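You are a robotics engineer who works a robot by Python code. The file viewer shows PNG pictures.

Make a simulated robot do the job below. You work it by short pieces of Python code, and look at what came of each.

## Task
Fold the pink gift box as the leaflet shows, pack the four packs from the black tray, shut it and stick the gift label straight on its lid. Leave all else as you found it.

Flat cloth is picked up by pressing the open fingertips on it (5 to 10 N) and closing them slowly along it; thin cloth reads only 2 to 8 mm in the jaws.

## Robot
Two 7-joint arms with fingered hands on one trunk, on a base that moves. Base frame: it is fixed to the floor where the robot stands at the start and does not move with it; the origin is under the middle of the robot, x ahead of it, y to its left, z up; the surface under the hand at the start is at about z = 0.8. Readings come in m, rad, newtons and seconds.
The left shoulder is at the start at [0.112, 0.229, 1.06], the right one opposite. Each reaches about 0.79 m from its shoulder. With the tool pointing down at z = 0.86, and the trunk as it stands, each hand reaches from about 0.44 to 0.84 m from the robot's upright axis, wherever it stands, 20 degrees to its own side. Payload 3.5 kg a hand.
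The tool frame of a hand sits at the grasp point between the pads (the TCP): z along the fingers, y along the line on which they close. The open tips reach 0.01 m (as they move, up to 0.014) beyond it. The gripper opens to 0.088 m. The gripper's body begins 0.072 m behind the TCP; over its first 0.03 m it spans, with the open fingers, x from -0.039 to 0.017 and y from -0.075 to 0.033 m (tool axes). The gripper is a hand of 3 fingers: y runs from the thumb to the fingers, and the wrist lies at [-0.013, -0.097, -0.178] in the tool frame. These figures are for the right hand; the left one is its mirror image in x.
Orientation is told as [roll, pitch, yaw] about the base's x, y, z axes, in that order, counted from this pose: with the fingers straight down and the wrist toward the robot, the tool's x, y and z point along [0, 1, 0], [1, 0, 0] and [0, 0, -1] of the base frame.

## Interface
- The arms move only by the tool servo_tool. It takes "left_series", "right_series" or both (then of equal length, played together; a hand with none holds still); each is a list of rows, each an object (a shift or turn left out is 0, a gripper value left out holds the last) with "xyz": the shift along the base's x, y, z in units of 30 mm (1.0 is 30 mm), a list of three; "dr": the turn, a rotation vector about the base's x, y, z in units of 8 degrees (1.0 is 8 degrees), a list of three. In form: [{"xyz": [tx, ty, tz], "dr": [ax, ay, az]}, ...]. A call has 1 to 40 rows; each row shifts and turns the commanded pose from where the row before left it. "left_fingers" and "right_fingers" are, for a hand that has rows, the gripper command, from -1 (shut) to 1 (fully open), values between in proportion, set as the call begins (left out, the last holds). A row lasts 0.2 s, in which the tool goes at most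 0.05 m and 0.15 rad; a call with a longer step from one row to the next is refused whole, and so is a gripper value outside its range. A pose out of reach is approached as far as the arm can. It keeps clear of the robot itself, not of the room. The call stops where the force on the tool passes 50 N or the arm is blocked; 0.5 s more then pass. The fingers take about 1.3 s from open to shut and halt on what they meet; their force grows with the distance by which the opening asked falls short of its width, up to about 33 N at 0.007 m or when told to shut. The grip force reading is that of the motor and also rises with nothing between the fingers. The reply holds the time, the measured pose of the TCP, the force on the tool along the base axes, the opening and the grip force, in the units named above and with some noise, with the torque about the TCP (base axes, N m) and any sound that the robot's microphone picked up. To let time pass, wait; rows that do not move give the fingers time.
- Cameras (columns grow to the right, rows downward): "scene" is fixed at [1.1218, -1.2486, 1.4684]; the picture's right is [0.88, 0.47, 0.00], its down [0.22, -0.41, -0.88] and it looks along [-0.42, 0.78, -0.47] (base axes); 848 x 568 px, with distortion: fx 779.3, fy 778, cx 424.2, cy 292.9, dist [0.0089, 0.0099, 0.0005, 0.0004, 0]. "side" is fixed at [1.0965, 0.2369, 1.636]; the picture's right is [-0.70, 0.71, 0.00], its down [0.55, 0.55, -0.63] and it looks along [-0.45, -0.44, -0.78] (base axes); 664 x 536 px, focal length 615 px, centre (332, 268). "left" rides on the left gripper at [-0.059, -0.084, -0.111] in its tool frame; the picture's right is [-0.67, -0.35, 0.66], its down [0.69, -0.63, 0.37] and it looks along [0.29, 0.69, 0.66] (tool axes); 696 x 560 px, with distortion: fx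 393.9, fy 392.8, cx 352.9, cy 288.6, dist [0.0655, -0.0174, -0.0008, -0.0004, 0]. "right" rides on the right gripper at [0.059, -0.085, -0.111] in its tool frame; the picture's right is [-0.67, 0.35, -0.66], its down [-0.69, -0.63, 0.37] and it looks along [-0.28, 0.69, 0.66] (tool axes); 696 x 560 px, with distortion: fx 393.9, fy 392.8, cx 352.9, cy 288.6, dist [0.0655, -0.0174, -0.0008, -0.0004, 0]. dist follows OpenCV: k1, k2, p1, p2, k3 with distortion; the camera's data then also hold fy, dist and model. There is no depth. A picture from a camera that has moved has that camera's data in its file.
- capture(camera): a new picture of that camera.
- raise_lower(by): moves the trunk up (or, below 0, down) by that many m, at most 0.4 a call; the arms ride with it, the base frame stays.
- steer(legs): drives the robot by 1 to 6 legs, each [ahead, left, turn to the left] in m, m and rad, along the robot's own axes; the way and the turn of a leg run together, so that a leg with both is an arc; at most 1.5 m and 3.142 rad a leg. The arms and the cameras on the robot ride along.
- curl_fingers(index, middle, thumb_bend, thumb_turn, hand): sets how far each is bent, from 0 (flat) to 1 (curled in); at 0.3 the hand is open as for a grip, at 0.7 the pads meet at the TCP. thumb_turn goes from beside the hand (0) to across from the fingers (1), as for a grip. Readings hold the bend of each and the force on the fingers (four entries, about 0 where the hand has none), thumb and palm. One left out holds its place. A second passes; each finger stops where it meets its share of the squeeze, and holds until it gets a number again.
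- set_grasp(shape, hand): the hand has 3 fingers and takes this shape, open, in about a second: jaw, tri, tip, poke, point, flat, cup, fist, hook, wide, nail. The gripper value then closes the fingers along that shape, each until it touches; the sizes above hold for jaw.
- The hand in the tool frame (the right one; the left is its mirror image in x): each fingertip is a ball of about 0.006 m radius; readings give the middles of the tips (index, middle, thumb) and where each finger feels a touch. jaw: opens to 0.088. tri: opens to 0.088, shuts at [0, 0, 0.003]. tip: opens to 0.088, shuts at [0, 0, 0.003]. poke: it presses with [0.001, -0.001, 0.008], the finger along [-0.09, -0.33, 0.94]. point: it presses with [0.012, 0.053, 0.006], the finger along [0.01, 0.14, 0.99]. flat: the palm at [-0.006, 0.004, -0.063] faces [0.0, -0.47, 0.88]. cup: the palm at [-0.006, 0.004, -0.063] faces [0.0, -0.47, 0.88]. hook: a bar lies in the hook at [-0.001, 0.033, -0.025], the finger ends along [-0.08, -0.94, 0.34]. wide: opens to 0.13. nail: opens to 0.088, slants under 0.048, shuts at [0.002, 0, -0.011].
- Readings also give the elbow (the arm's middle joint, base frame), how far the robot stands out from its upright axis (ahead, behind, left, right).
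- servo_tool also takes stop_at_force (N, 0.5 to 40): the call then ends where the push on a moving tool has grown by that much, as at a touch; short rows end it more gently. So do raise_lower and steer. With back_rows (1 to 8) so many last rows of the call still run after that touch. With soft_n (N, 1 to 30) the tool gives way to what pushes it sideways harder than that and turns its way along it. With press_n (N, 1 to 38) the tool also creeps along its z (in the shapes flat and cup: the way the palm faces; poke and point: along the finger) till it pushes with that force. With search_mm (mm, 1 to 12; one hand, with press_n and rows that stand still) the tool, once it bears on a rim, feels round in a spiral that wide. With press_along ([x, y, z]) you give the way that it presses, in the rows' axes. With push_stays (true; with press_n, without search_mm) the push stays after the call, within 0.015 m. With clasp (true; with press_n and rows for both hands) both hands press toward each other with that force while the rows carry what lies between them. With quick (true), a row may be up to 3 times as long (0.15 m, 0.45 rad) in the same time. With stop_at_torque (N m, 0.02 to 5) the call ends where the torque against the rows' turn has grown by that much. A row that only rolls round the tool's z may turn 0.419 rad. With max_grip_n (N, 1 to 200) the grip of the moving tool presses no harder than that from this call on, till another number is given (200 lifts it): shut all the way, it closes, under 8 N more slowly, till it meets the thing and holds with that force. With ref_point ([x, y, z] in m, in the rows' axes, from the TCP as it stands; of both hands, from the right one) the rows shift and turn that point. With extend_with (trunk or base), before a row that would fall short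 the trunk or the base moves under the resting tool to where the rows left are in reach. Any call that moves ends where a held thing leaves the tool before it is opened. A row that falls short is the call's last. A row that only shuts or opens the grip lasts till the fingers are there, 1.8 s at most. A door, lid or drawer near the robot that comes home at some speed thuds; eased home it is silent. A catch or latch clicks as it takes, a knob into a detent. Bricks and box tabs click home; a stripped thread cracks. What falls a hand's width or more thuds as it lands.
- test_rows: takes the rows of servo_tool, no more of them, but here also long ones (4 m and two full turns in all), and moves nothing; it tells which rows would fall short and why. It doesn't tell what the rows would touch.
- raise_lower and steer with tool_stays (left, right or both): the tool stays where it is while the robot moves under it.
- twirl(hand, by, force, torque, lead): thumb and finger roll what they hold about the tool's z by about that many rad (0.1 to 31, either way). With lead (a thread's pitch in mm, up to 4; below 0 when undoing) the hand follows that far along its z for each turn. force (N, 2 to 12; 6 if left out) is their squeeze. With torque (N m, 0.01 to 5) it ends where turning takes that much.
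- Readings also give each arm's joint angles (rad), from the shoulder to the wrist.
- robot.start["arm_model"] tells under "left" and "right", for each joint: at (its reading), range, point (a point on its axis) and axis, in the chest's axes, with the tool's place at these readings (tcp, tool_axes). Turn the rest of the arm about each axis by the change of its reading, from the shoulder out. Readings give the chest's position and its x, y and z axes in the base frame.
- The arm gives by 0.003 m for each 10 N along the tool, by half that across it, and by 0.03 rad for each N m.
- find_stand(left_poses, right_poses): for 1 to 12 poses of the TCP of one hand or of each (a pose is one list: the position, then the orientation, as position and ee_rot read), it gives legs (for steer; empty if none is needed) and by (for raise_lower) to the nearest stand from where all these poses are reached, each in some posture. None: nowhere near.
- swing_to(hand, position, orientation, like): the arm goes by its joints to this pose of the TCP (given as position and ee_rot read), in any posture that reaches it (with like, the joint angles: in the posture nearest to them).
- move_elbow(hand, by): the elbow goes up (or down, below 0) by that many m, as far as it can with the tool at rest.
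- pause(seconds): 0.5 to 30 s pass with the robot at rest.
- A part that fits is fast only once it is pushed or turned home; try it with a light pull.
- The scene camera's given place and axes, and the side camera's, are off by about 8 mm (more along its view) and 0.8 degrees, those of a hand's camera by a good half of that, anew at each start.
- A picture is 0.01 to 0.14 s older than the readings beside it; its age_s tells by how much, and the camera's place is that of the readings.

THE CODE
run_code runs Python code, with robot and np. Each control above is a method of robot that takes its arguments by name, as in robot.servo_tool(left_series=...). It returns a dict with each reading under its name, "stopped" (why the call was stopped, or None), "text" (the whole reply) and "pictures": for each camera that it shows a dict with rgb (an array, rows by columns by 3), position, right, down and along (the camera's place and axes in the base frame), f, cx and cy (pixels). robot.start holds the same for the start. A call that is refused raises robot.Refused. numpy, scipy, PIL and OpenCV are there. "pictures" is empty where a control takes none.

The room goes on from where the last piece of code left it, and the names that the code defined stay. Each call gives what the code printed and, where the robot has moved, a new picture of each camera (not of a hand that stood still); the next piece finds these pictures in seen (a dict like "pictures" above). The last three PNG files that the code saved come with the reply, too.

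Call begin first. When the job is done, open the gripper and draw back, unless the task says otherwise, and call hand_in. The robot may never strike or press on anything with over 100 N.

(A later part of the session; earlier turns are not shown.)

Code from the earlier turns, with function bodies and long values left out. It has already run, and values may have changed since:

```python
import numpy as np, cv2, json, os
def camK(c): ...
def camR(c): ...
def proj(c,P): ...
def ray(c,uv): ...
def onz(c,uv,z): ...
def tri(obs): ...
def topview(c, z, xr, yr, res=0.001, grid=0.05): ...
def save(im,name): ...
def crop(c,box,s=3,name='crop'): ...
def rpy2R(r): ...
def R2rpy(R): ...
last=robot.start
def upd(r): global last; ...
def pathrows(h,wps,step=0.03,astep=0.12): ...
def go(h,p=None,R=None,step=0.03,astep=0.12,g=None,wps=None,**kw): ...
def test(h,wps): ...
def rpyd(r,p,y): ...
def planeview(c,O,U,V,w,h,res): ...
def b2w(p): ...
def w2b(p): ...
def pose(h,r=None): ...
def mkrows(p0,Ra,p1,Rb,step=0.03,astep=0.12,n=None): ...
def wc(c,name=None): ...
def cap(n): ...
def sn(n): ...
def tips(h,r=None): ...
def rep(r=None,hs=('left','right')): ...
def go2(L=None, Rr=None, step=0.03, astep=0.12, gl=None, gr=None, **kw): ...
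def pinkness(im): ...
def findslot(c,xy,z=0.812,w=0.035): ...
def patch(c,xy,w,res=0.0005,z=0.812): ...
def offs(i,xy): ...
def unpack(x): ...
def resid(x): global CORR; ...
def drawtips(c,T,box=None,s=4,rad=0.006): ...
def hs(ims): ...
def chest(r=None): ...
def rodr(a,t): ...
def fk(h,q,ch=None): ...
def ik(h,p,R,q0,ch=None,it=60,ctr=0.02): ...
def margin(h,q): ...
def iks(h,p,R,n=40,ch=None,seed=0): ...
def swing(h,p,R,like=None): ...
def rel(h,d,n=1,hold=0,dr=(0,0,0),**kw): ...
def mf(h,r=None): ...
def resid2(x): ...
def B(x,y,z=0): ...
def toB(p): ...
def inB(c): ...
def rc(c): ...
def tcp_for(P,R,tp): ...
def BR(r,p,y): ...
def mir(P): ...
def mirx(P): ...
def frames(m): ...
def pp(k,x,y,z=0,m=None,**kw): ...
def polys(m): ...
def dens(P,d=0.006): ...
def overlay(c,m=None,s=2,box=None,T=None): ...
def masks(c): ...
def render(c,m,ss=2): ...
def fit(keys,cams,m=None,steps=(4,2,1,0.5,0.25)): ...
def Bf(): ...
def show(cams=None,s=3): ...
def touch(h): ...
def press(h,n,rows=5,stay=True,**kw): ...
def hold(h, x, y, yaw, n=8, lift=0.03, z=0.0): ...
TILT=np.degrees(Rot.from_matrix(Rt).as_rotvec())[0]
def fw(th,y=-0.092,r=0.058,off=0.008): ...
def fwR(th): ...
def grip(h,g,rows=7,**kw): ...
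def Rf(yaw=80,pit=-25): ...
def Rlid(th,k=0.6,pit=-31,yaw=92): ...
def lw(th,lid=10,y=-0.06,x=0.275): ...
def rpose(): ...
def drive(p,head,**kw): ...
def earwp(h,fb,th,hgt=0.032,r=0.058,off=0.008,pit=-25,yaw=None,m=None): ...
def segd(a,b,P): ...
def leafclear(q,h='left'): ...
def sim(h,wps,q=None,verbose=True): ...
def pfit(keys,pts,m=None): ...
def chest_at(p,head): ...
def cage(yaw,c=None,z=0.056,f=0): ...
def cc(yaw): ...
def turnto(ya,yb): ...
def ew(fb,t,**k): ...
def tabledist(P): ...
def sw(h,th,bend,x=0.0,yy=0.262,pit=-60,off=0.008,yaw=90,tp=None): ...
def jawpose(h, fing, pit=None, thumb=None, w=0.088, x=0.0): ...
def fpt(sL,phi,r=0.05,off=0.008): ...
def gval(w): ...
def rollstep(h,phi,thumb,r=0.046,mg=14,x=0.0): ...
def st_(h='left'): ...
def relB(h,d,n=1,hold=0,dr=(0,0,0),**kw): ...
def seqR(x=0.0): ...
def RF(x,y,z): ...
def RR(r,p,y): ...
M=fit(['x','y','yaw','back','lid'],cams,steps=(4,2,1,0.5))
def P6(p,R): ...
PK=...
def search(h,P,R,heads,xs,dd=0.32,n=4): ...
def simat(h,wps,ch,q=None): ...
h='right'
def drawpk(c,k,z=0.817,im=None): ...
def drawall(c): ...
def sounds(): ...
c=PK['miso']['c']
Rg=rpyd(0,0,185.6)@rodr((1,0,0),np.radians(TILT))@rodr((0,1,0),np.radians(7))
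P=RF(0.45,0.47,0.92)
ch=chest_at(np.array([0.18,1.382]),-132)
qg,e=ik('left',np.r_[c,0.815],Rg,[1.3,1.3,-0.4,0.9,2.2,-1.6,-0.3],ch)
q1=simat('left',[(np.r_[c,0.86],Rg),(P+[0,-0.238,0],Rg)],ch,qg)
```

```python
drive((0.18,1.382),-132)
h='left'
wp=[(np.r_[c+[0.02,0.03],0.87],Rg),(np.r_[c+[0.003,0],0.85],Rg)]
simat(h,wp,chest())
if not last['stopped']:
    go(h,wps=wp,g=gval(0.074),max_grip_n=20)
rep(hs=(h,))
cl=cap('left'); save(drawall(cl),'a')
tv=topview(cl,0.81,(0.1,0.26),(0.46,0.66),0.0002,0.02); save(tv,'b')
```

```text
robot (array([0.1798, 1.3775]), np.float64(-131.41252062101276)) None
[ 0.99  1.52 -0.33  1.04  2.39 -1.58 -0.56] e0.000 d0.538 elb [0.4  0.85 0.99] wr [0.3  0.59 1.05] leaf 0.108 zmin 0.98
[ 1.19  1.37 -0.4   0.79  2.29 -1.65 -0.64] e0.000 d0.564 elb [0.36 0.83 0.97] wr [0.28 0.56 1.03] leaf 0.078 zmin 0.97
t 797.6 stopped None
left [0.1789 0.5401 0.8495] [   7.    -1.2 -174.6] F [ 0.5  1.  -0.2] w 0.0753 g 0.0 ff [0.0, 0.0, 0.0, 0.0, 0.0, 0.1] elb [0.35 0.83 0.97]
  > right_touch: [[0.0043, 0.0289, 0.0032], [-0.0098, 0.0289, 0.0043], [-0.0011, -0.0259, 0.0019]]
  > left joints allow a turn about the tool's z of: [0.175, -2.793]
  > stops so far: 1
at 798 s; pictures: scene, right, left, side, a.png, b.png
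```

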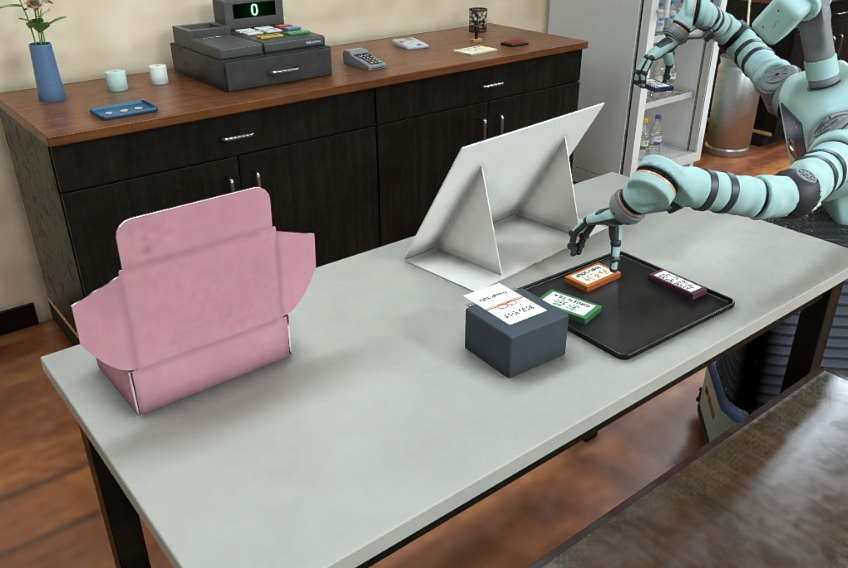

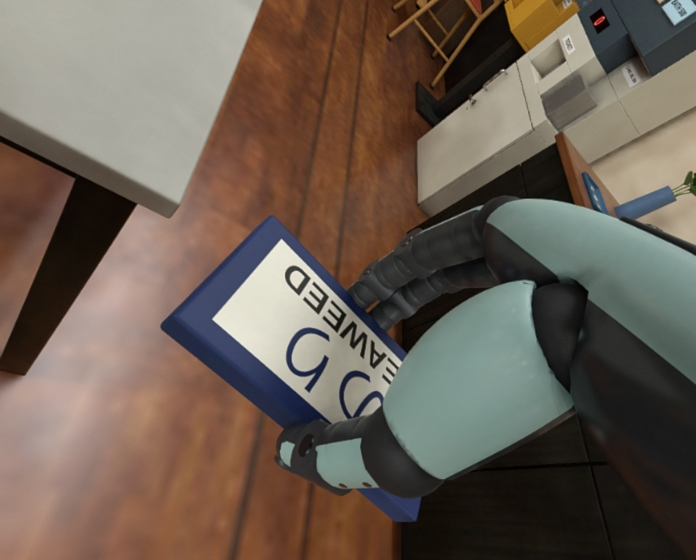

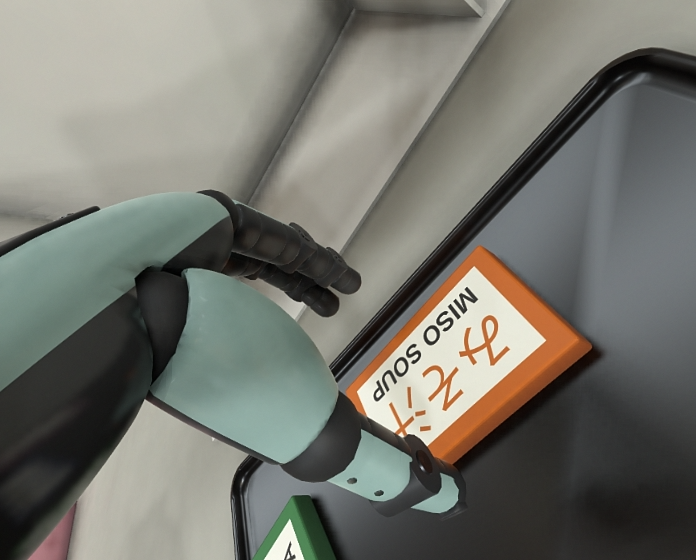

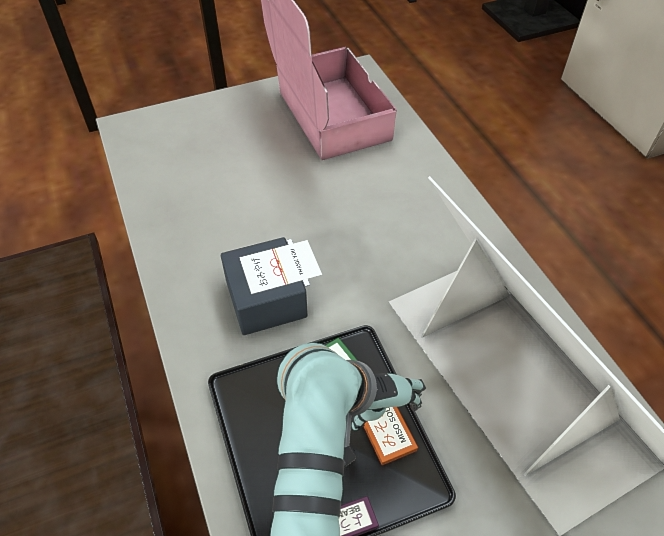

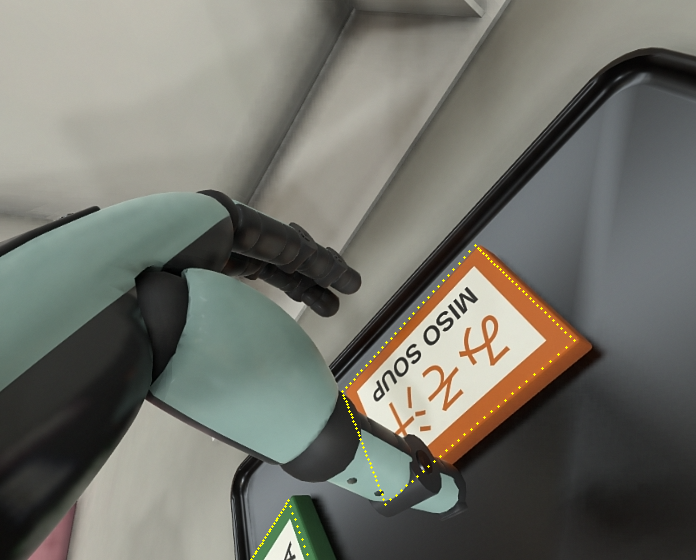

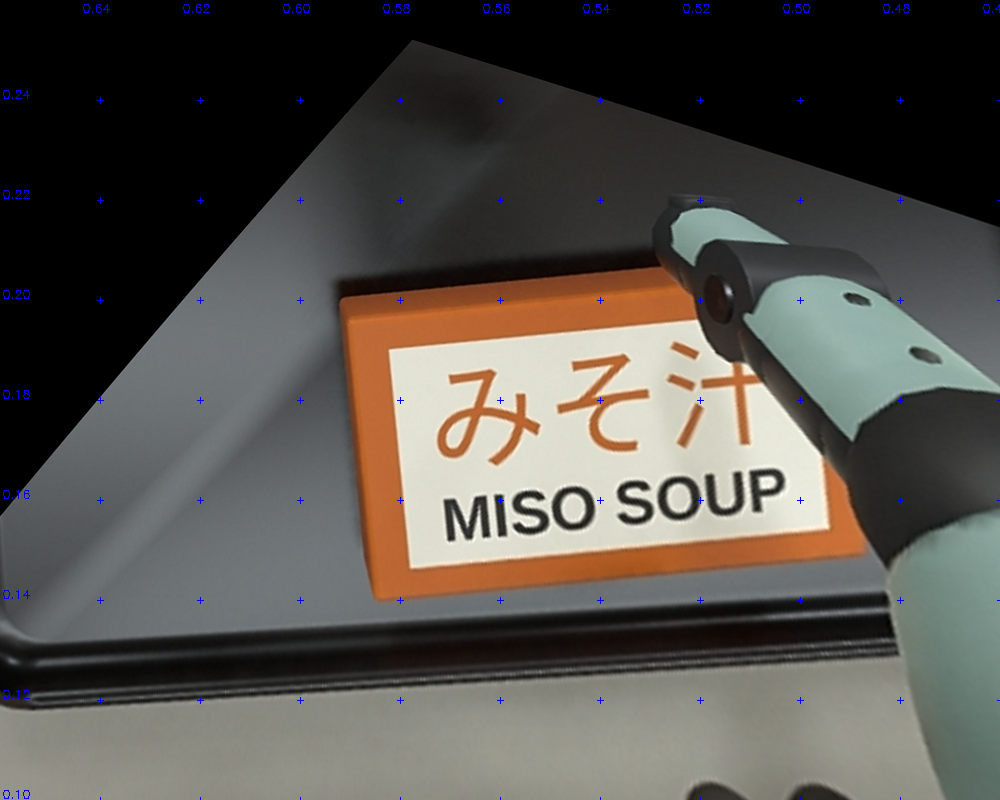

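```python
T=tips(h); p,R=pose(h); v=np.array([np.cos(np.radians(5.6)),np.sin(np.radians(5.6))])
fm=(T[0]+T[1])[:2]/2; print((fm-c)@v,(T[2][:2]-c)@v)
d=-0.0345-(fm-c)@v
P=np.r_[p[:2]+d*v,0.828]; go(h,P,Rg,step=0.01)
rel(h,(0,0,-0.018),9,stop_at_force=2.5); T=tips(h); print(last['stopped'],pose(h)[0],T.round(4),(T[:,:2]-c)@v,last['left_finger forces'],mf(h).round(1),last.get('left_touch'))
```

```text
-0.04005691099236954 0.04659674395794481
stopped in row 9 (left hand): the force on the tool changed by as much as was asked; the commanded pose now lies on the row's line, as far along as the tool got [0.1828 0.5409 0.8126] [[0.1405 0.5406 0.8085]
 [0.1415 0.5267 0.8115]
 [0.2269 0.5453 0.809 ]] [-0.0359 -0.0362  0.0506] [0.1, 0.0, 0.0, 0.0, 0.6, 0.0] [ 0.3 -0.3  0.7] [None, None, [-0.0009, -0.0445, 0.0095]]
at 801 s; pictures: scene, left, side
```

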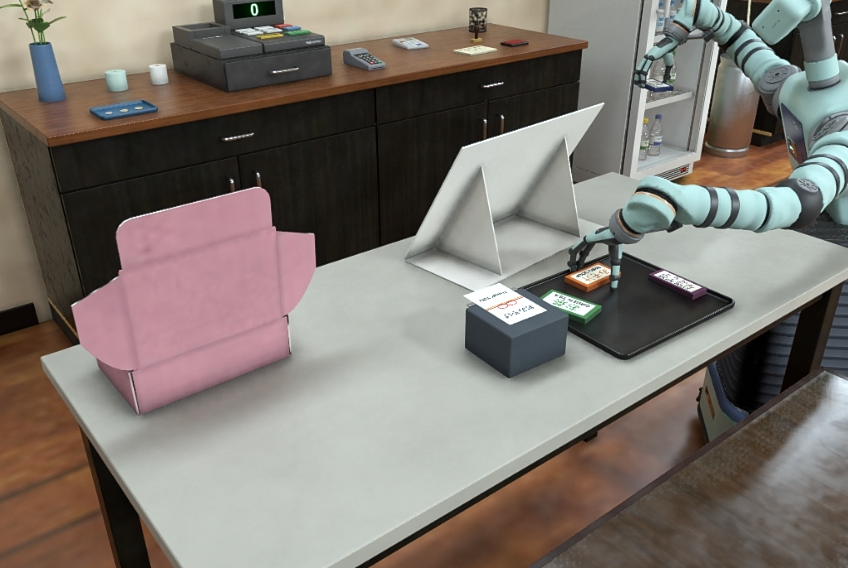

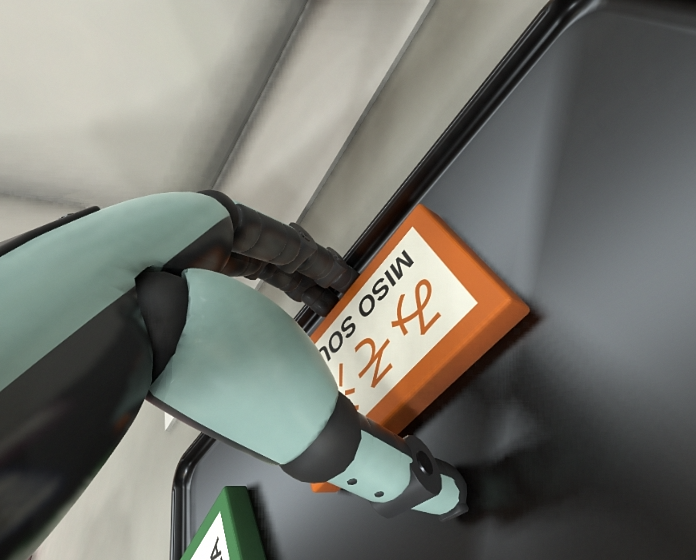

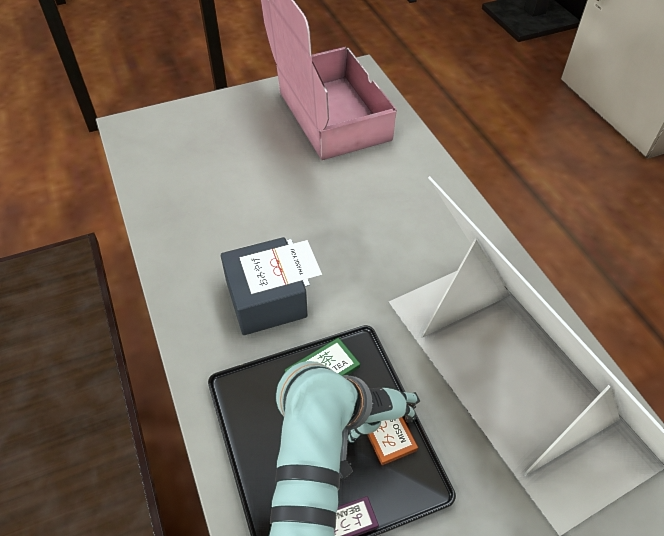

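```python
rel(h,(0,0,0.0012),1)
grip(h,-1,rows=7,max_grip_n=16); print(last['left_gripper_width'],last['left_finger forces'],mf(h).round(1),tips(h).round(4))
Rpk={'miso':pose(h)[1].T@rpyd(0,0,185.6)}; zpk={'miso':pose(h)[0][2]-0.8035,'sea':0.8142-0.8037}
rel(h,(0.005,0,0.04),5,hold=3); print(last['stopped'],last['left_gripper_width'],last['left_finger forces'],mf(h).round(2),sounds())
```

```text
0.0486 [9.5, 6.1, 0.1, 0.0, 16.2, 0.1] [ 0.  -0.2  0.2] [[0.155  0.5427 0.8104]
 [0.1566 0.5288 0.8123]
 [0.2169 0.5444 0.81  ]]
None 0.0486 [9.4, 6.4, 0.0, 0.0, 15.8, 0.0] [ 0.06 -0.03 -0.48] []
at 806 s; pictures: scene, left, side
```

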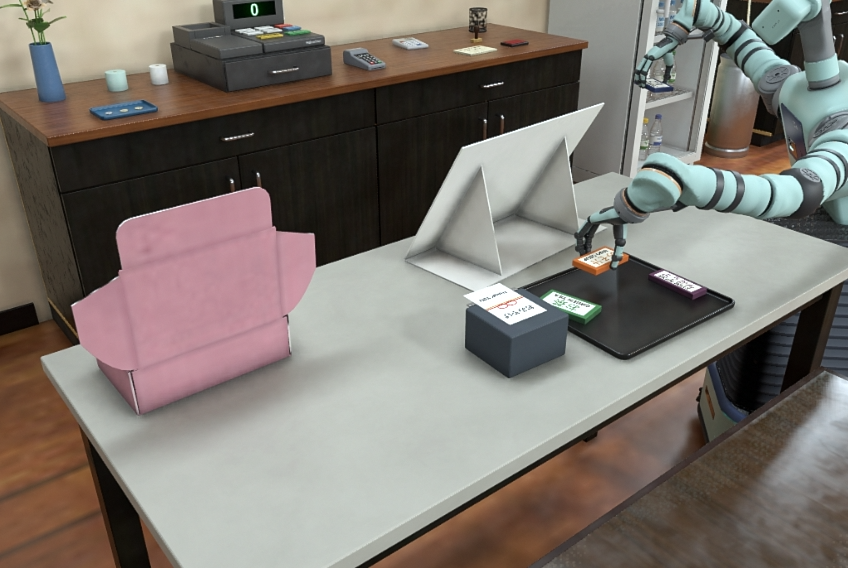

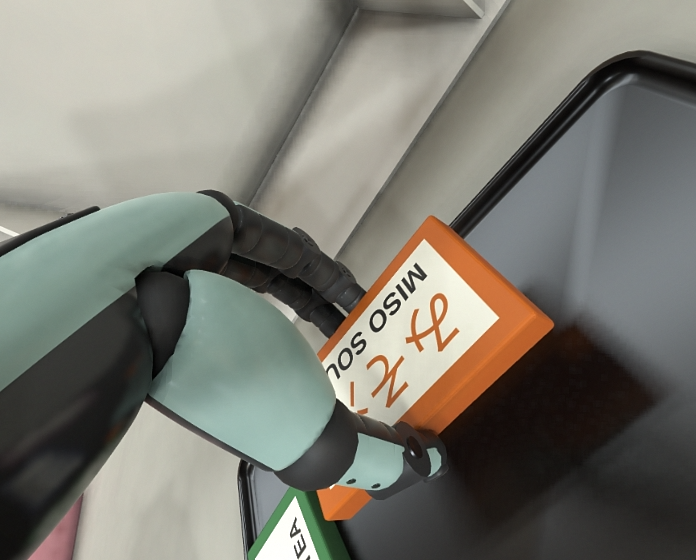

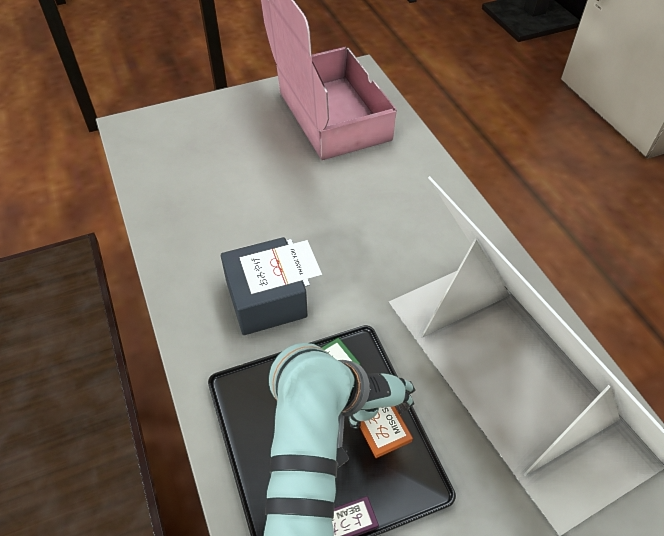

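```python
go(h,wps=[(np.r_[c+[0.03,0.03],0.88],Rg),(np.array([0.24,0.72,0.92]),Rg)])
drive((0.18,1.64),-132)
upd(robot.raise_lower(by=0.12)); print(chest()[0],last['stopped'])
def lvl(k,yaw): return rpyd(0,0,yaw)@Rpk[k].T
Rpk['sea']=rodr((1,0,0),np.radians(TILT)).T
hd=rpose()[1]
wl=[(RF(0.45,0.2,0.98),lvl('miso',hd-35))]; wr=[(RF(0.45,-0.2,0.98),lvl('sea',hd+35))]
simat('left',wl,chest()); simat('right',wr,chest())
go2(wl,wr); rep(); print(last['stands out'],last['left_joint angles'],last['right_joint angles'])
```

```text
robot (array([0.181 , 1.6494]), np.float64(-132.04277419565668)) None
[0.1672 1.6254 1.1259] None
[ 0.99  1.32 -0.6   2.34  1.59 -1.51  1.04] e0.000 d0.282 elb [0.4  1.14 1.1 ] wr [0.13 1.21 1.16] leaf 0.301 zmin 1.10
[ 1.    1.45 -0.67  2.28  1.67 -1.24  0.87] e0.000 d0.298 elb [-0.33  1.83  1.13] wr [-0.27  1.55  1.16] leaf 0.692 zmin 1.13
t 815.2 stopped None
left [0.0289 1.1817 0.983 ] [   7.4   -1.4 -167.1] F [-0.6  0.2  0.2] w 0.0484 g 16.4 ff [9.2, 5.8, 0.0, 0.1, 15.1, 0.0] elb [0.4  1.14 1.1 ]
right [-0.2694  1.4471  0.9796] [  0.1  -1.7 -97.1] F [-0.7  0.5 -0.7] w 0.0482 g 16.2 ff [9.2, 6.0, 0.1, 0.1, 15.1, 0.1] elb [-0.34  1.83  1.13]
  > left_touch: [[-0.0052, 0.0252, 0.0024], [0.0091, 0.0245, 0.0035], [0.0004, -0.0303, 0.0025]]
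  > right_touch: [[0.005, 0.0285, 0.0035], [-0.008, 0.0288, 0.0036], [-0.0004, -0.0257, 0.0032]]
  > left joints allow a turn about the tool's z of: [1.92, -1.222]
  > right joints allow a turn about the tool's z of: [1.396, -1.745]
  > stops so far: 1
[0.504, 0.265, 0.565, 0.574] [0.981, 1.34, -0.579, 2.36, 1.6, -1.506, 1.03] [1.033, 1.468, -0.7, 2.297, 1.663, -1.225, 0.894]
at 815 s; pictures: scene, right, left, side
```

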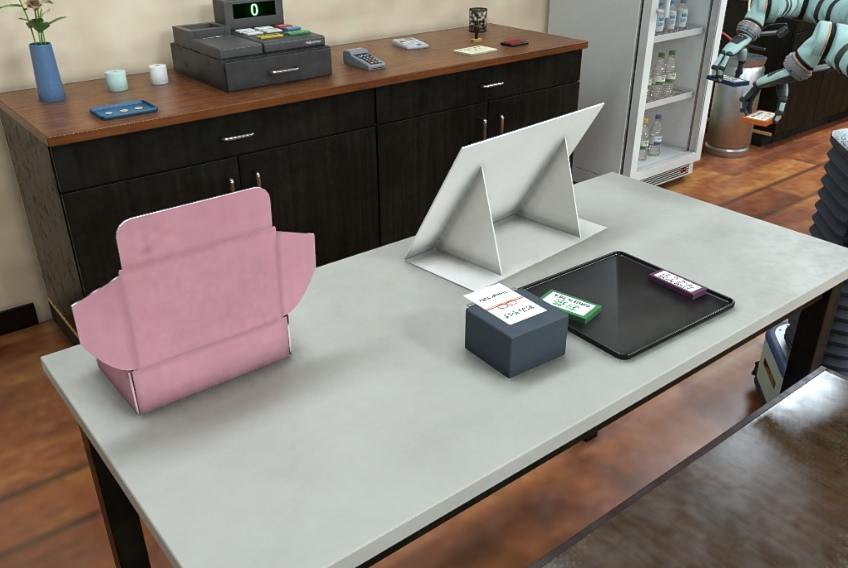

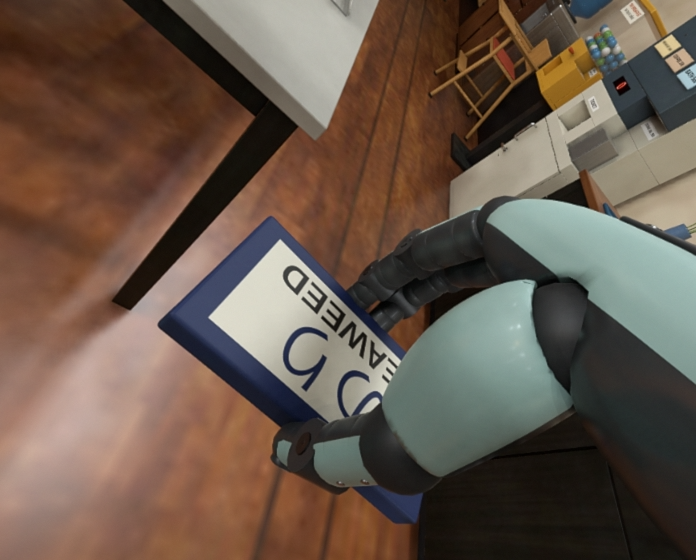

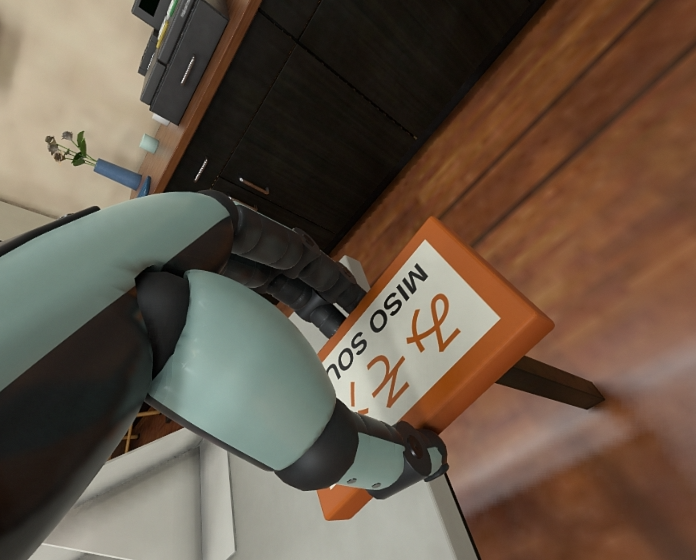

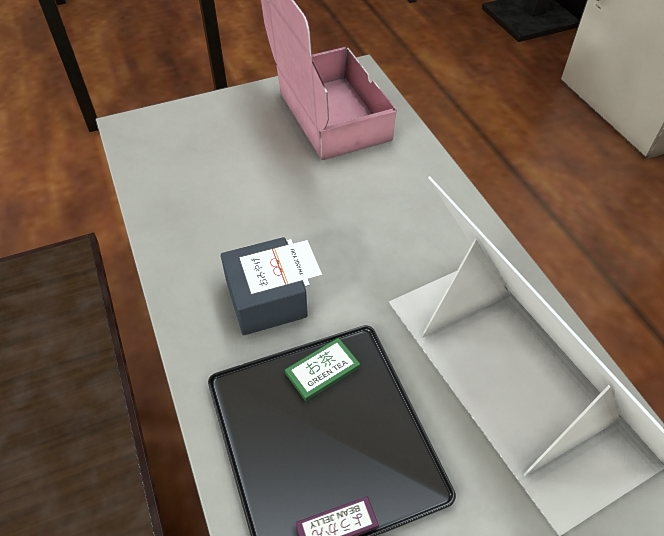

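```python
def route(pts):
    for x,y,hd in pts:
        drive((x,y),hd)
        if last['stopped']: return False
        if sounds(): print(sounds())
    return True
SB=B(-0.55,0,0)[:2]
route([(-0.25,1.66,-70),(-0.62,1.6,-10),(-0.84,1.25,6),(-0.76,0.5,6),(-0.68,-0.24,6),(SB[0],SB[1],M['yaw'])]); rep()
cams=[cap(n) for n in ('scene','side','left','right')]
save(hs([overlay(cams[2],s=1.2),overlay(cams[3],s=1.2)]),'a')
```

```text
robot (array([-0.254 ,  1.6615]), np.float64(-70.96547323471091)) None
robot (array([-0.6194,  1.6002]), np.float64(-9.372510258147415)) None
robot (array([-0.8376,  1.2473]), np.float64(6.0973502103848105)) None
robot (array([-0.7623,  0.4944]), np.float64(5.524392415253988)) None
robot (array([-0.6827, -0.2521]), np.float64(6.040054430871727)) None
robot (array([-0.5074, -0.2188]), np.float64(5.868167092332481)) None
t 835.6 stopped None
left [-0.0861  0.0212  0.9839] [  7.4  -1.5 -28.7] F [-0.4 -1.4 -1.4] w 0.0482 g 16.0 ff [9.1, 6.0, 0.0, 0.0, 15.1, 0.1] elb [-0.33  0.3   1.1 ]
right [-0.0443 -0.3777  0.9805] [ 0.2 -1.5 40.6] F [-0.2 -0.8 -0.7] w 0.0475 g 15.8 ff [9.4, 5.9, 0.0, 0.0, 15.4, 0.0] elb [-0.25 -0.71  1.14]
  > left_touch: [[-0.0049, 0.0256, 0.0028], [0.0091, 0.024, 0.0027], [-0.0002, -0.0304, 0.0042]]
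  > right_touch: [[0.0046, 0.0292, 0.0042], [-0.0105, 0.0285, 0.0037], [-0.0013, -0.0254, 0.0035]]
  > stops so far: 1
at 836 s; pictures: scene, right, left, side, a.png
```

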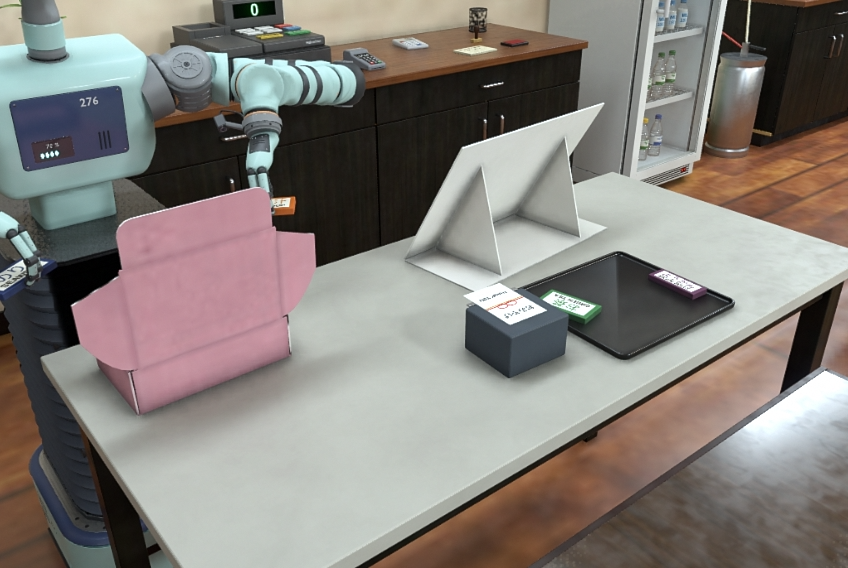

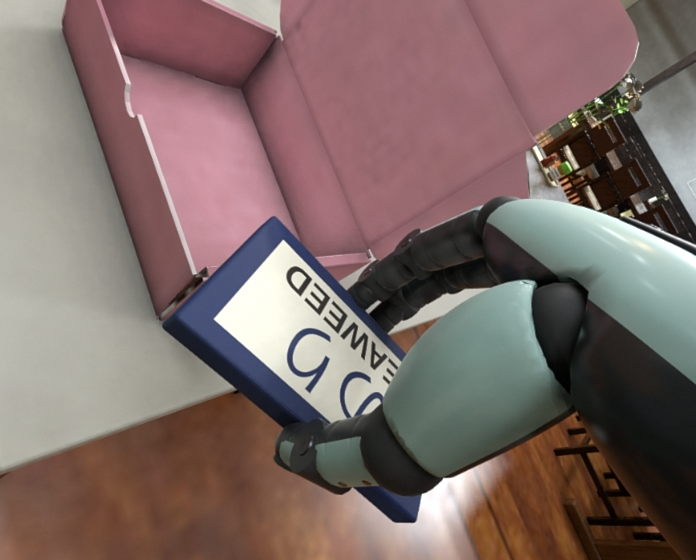

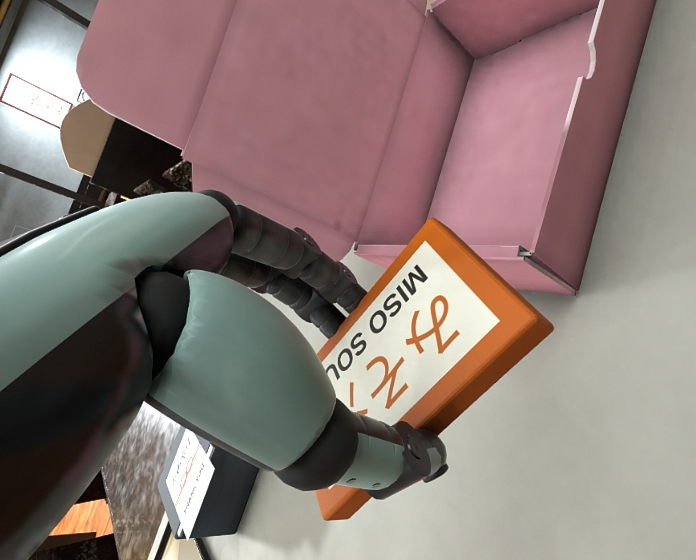

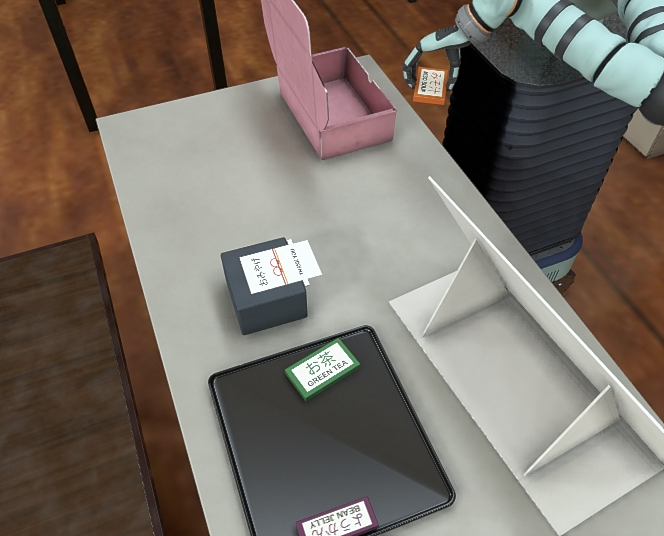

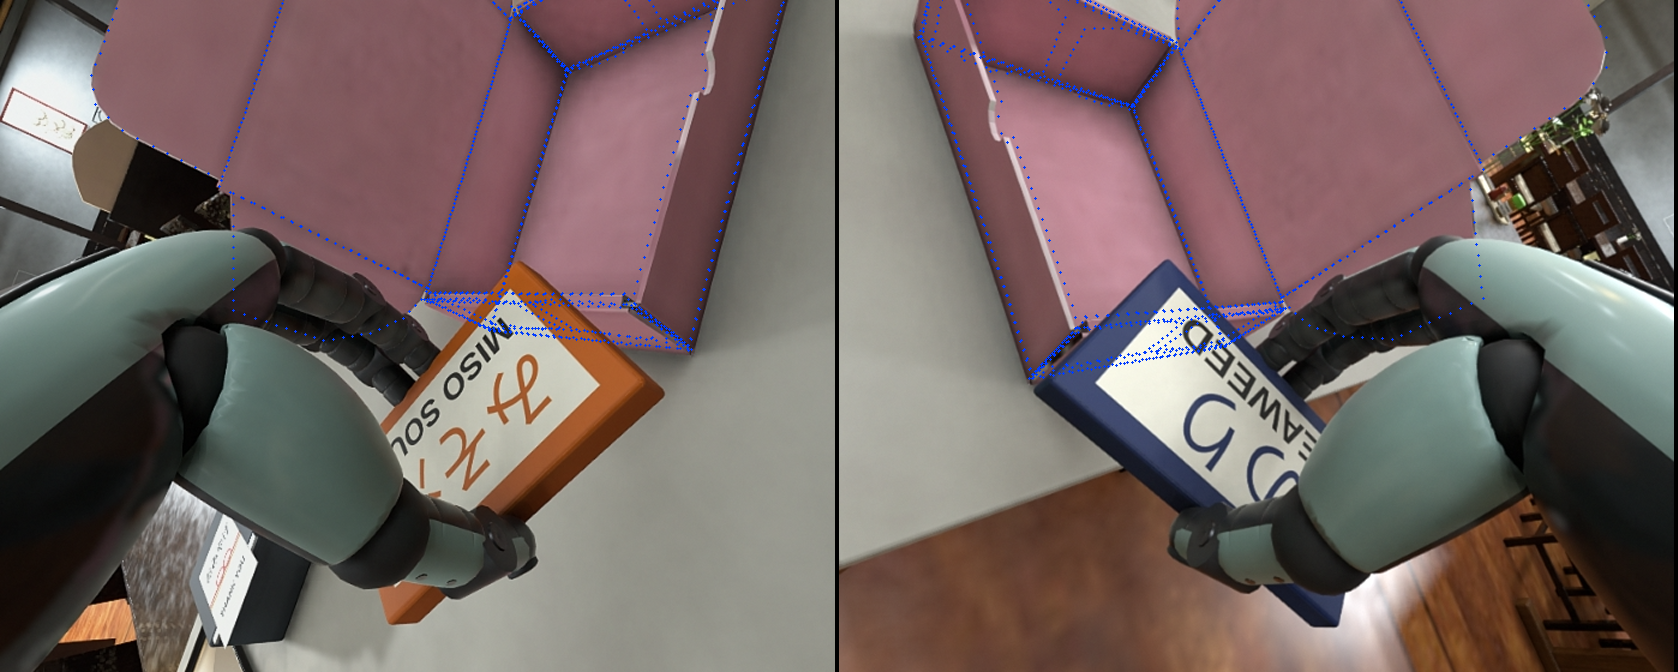

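```python
def inhand(h,k,c,name):
    p,R=pose(h); Rl=R@Rpk[k]   # level frame axes: x=along pack, y=across, z=down
    xs=np.arange(-0.07,0.07,0.0002); ys=np.arange(0.05,-0.05,-0.0002); X,Y=np.meshgrid(xs,ys)
    P=p+np.c_[X.ravel(),Y.ravel(),np.full(X.size,zpk[k]-0.0135)]@Rl.T
    uv=proj(c,P).astype(np.float32); im=cv2.remap(np.ascontiguousarray(c['rgb']),uv[:,0].reshape(X.shape),uv[:,1].reshape(X.shape),cv2.INTER_CUBIC)
    for x in np.arange(-0.06,0.061,0.01):
        for y in np.arange(-0.04,0.041,0.01): cv2.drawMarker(im,(int(round((x+0.07)/0.0002)),int(round((0.05-y)/0.0002))),(0,255,0) if abs(x)>1e-6 and abs(y)>1e-6 else (255,0,0),cv2.MARKER_CROSS,7,1)
    return im
save(hs([inhand('left','miso',cams[2],'a'),inhand('right','sea',cams[3],'b')]),'a')
```

```text
at 836 s; pictures: a.png
```

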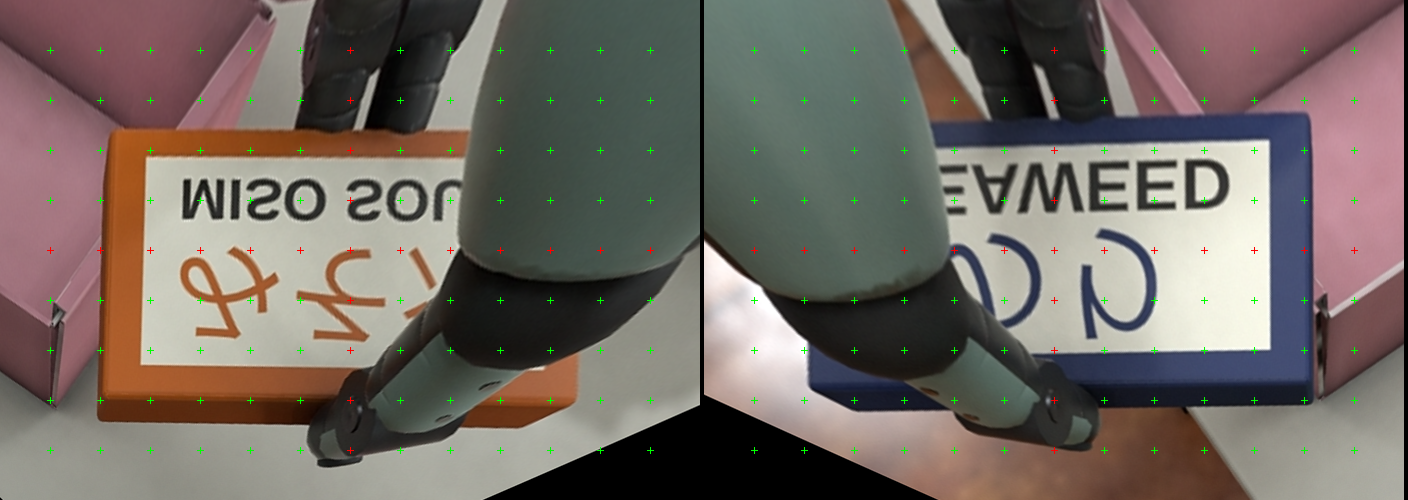

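```python
def place(h,k,x,y,off=(0,0),dyaw=0,wopen=0.064):
    R=lvl(k,M['yaw']+dyaw); Rl=R@Rpk[k]; o=Rl@np.array([off[0],off[1],0])
    P=lambda z: B(x,y,z+zpk[k])-o
    go(h,wps=[(P(0.13)+Bf()[1]@[-0.02,0,0],R),(P(0.07),R)]); print('above',toB(pose(h)[0]),last['stopped'])
    go(h,P(0.012),R,step=0.012); print(toB(pose(h)[0]),mf(h).round(1),last['stopped'])
    rel(h,(0,0,-0.016),8,stop_at_force=2); print('down',toB(pose(h)[0]),zpk[k],mf(h).round(1),last['stopped'])
    return R
R=place('right','sea',0.019,-0.048,(0.001,0),1)
```

```text
above [ 0.0201 -0.0495  0.0798] None
[ 0.0182 -0.0472  0.0215] [-0.5  0.7  0.2] None
down [ 0.0188 -0.0475  0.0093] 0.010500000000000065 [-0.5 -0.5  0. ] stopped in row 8 (right hand): the force on the tool changed by as much as was asked; the commanded pose now lies on the row's line, as far along as the tool got
at 842 s; pictures: scene, right, side
```

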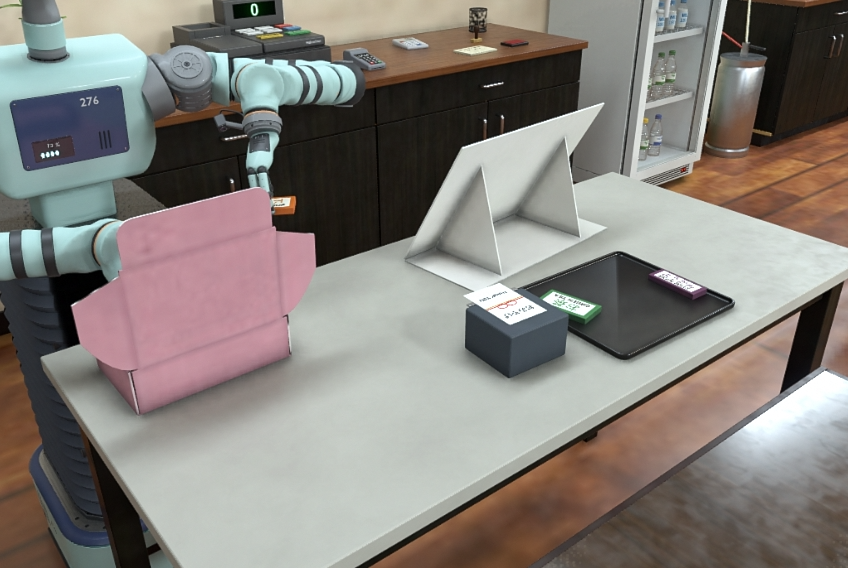

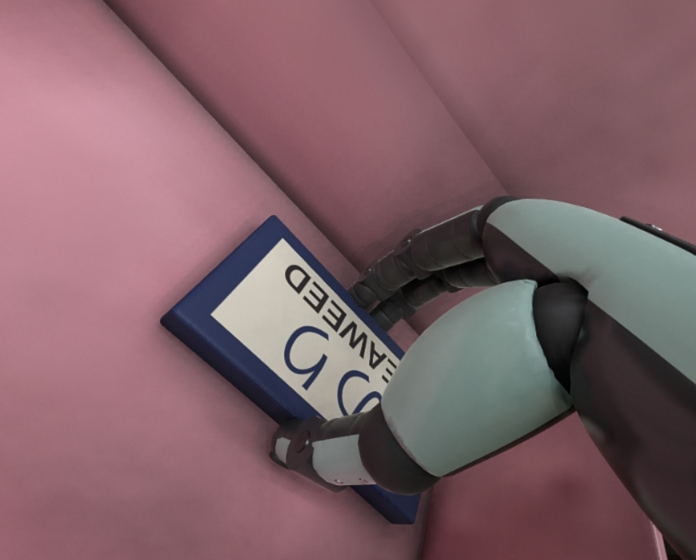

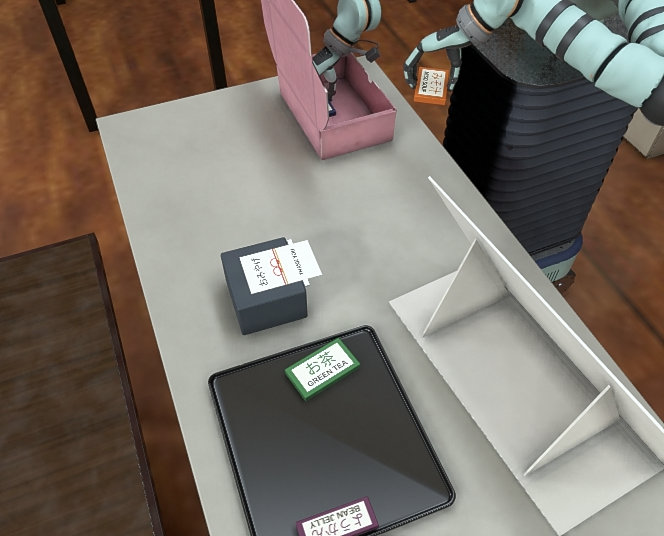

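```python
def release_push(h,y,xfront,push=True):
    rel(h,(0,0,0.001),1); grip(h,gval(0.061),rows=5); print('open',last[h+'_gripper_width'],last[h+'_finger forces'])
    rel(h,(0,0,0.028),4); print('up',mf(h).round(1),last[h+'_finger forces'])
    if not push: return
    R=BR(0,6,0); s=1 if h=='right' else -1
    go(h,B(0.0,y+s*0.002,0.04),R,g=-0.95,max_grip_n=6); grip(h,-0.95,rows=4)
    go(h,wps=[(B(xfront-0.019,y+s*0.002,0.035),R),(B(xfront-0.019,y+s*0.002,0.0115),R)],step=0.008); print('before push',toB(tips(h)).round(4).tolist(),mf(h).round(1))
    go(h,B(0.0095,y+s*0.002,0.0115),R,step=0.004); print('pushed',toB(tips(h)).round(4).tolist(),mf(h).round(1),last[h+'_finger forces'])
    go(h,wps=[(B(0.003,y,0.013),R),(B(-0.01,y,0.06),R),(B(-0.03,y,0.13),R)])
release_push('right',-0.048,-0.008)
def topB(c,z=0.013,res=0.0004):
    xs=np.arange(0.11,-0.11,-res); ys=np.arange(0.15,-0.15,-res); X,Y=np.meshgrid(xs,ys,indexing='ij')
    P=B(0,0,0)+np.c_[X.ravel(),Y.ravel(),np.full(X.size,z)]@Bf()[1].T
    uv=proj(c,P).astype(np.float32); im=cv2.remap(np.ascontiguousarray(c['rgb']),uv[:,0].reshape(X.shape),uv[:,1].reshape(X.shape),cv2.INTER_CUBIC)
    for x in np.arange(-0.1,0.101,0.02):
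        for y in np.arange(-0.14,0.141,0.02): cv2.drawMarker(im,(int(round((0.15-y)/res)),int(round((0.11-x)/res))),(0,255,0) if abs(x)>1e-6 and abs(y)>1e-6 else (255,0,0),cv2.MARKER_CROSS,7,1)
    return im
go('right',B(-0.09,-0.19,0.17),BR(0,-5,40))
save(hs([topB(cap('left')),topB(cap('right'))]),'a')
```

```text
open 0.0629 [0.1, 0.0, 0.0, 0.0, 0.1, 0.0]
up [-0.9 -0.   0.6] [0.0, 0.0, 0.0, 0.1, 0.1, 0.0]
before push [[-0.0201, -0.0395, 0.0089], [-0.0215, -0.0545, 0.0108], [-0.0347, -0.0447, 0.0107]] [1.2 0.3 5. ]
pushed [[0.0145, -0.0391, 0.0089], [0.0141, -0.0539, 0.0101], [-0.0, -0.0444, 0.0107]] [-3.1 -1.4 10.7] [0.0, 11.2, 0.1, 0.0, 0.0, 0.0]
at 856 s; pictures: scene, right, side, a.png
```

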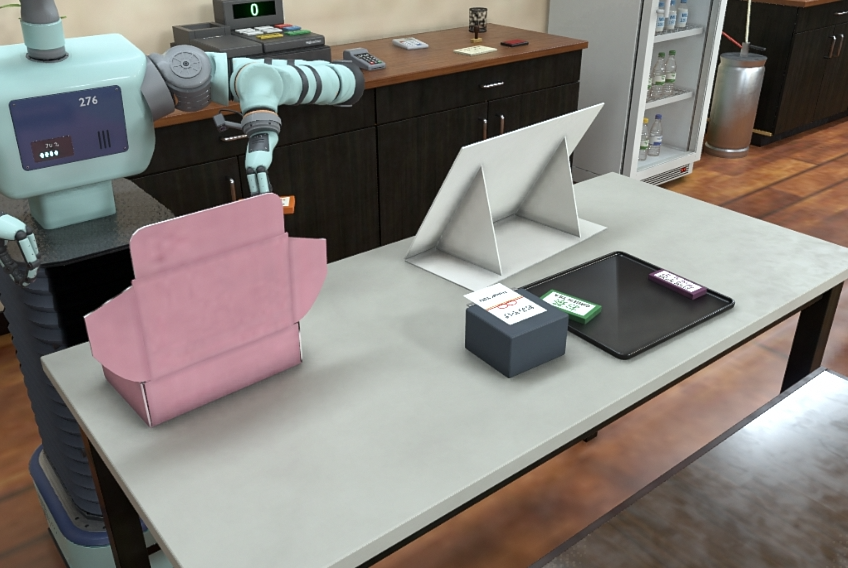

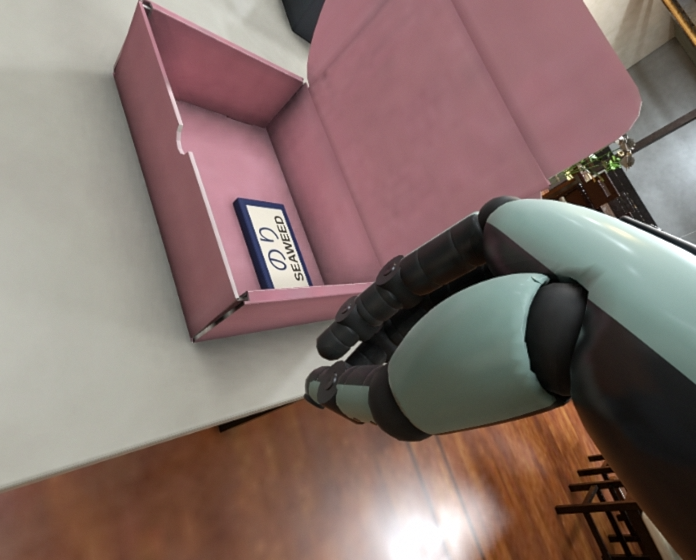

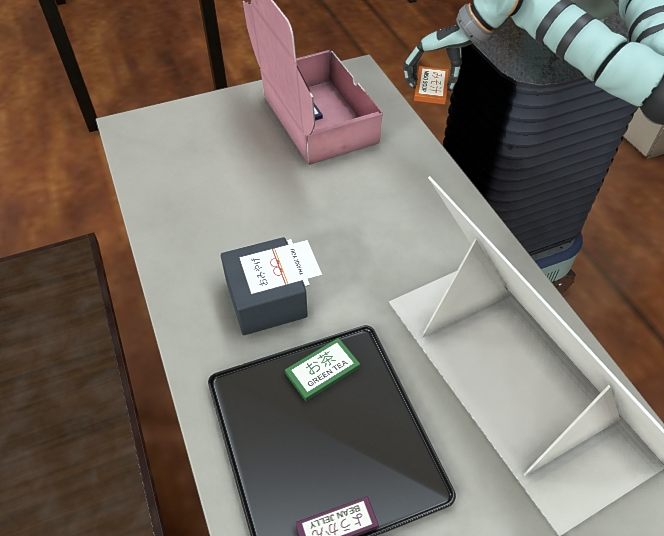

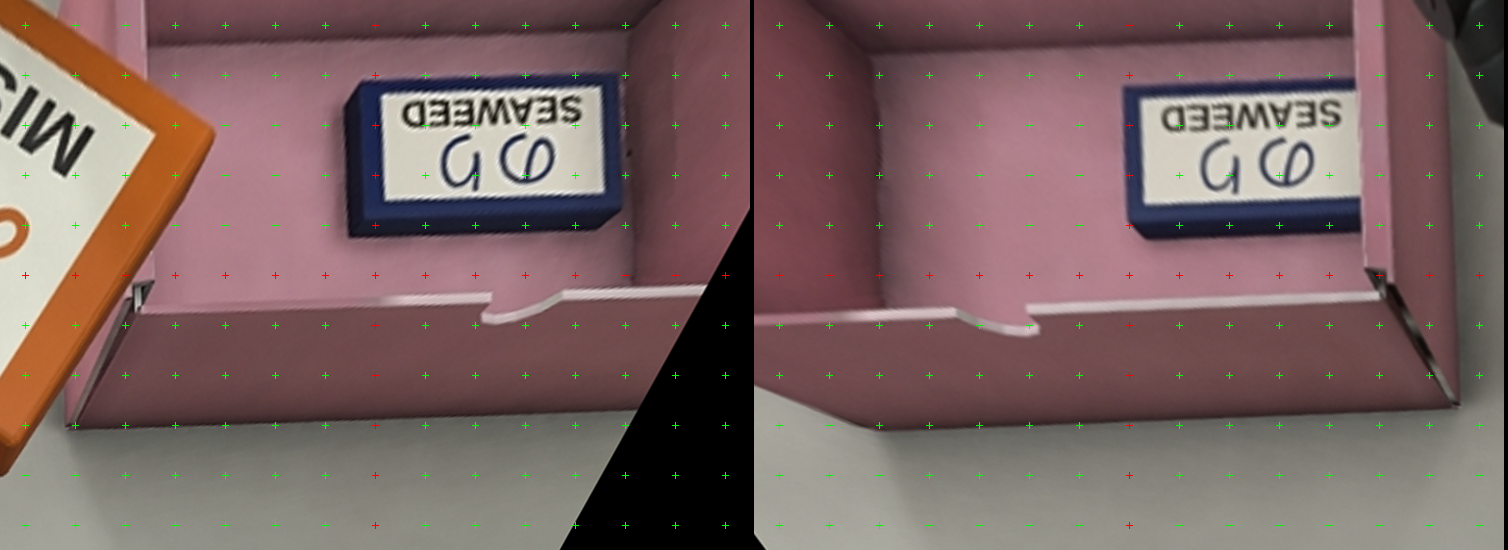

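```python
cams=[cap(n) for n in ('scene','side','left','right')]
M.update(x=M['x']+0.03,front=85)
M=fit(['x','y','yaw','back','lid'],cams,steps=(2,1,0.5))
save(hs([topB(cams[2]),topB(cams[3])]),'a'); save(hs([overlay(cams[2],s=1.2),overlay(cams[3],s=1.2)]),'b')
```

```text
cost 3739 {'x': 0.072, 'y': -0.164, 'yaw': 7.8, 'back': 89.0, 'lid': -1.1}
at 856 s; pictures: a.png, b.png
```

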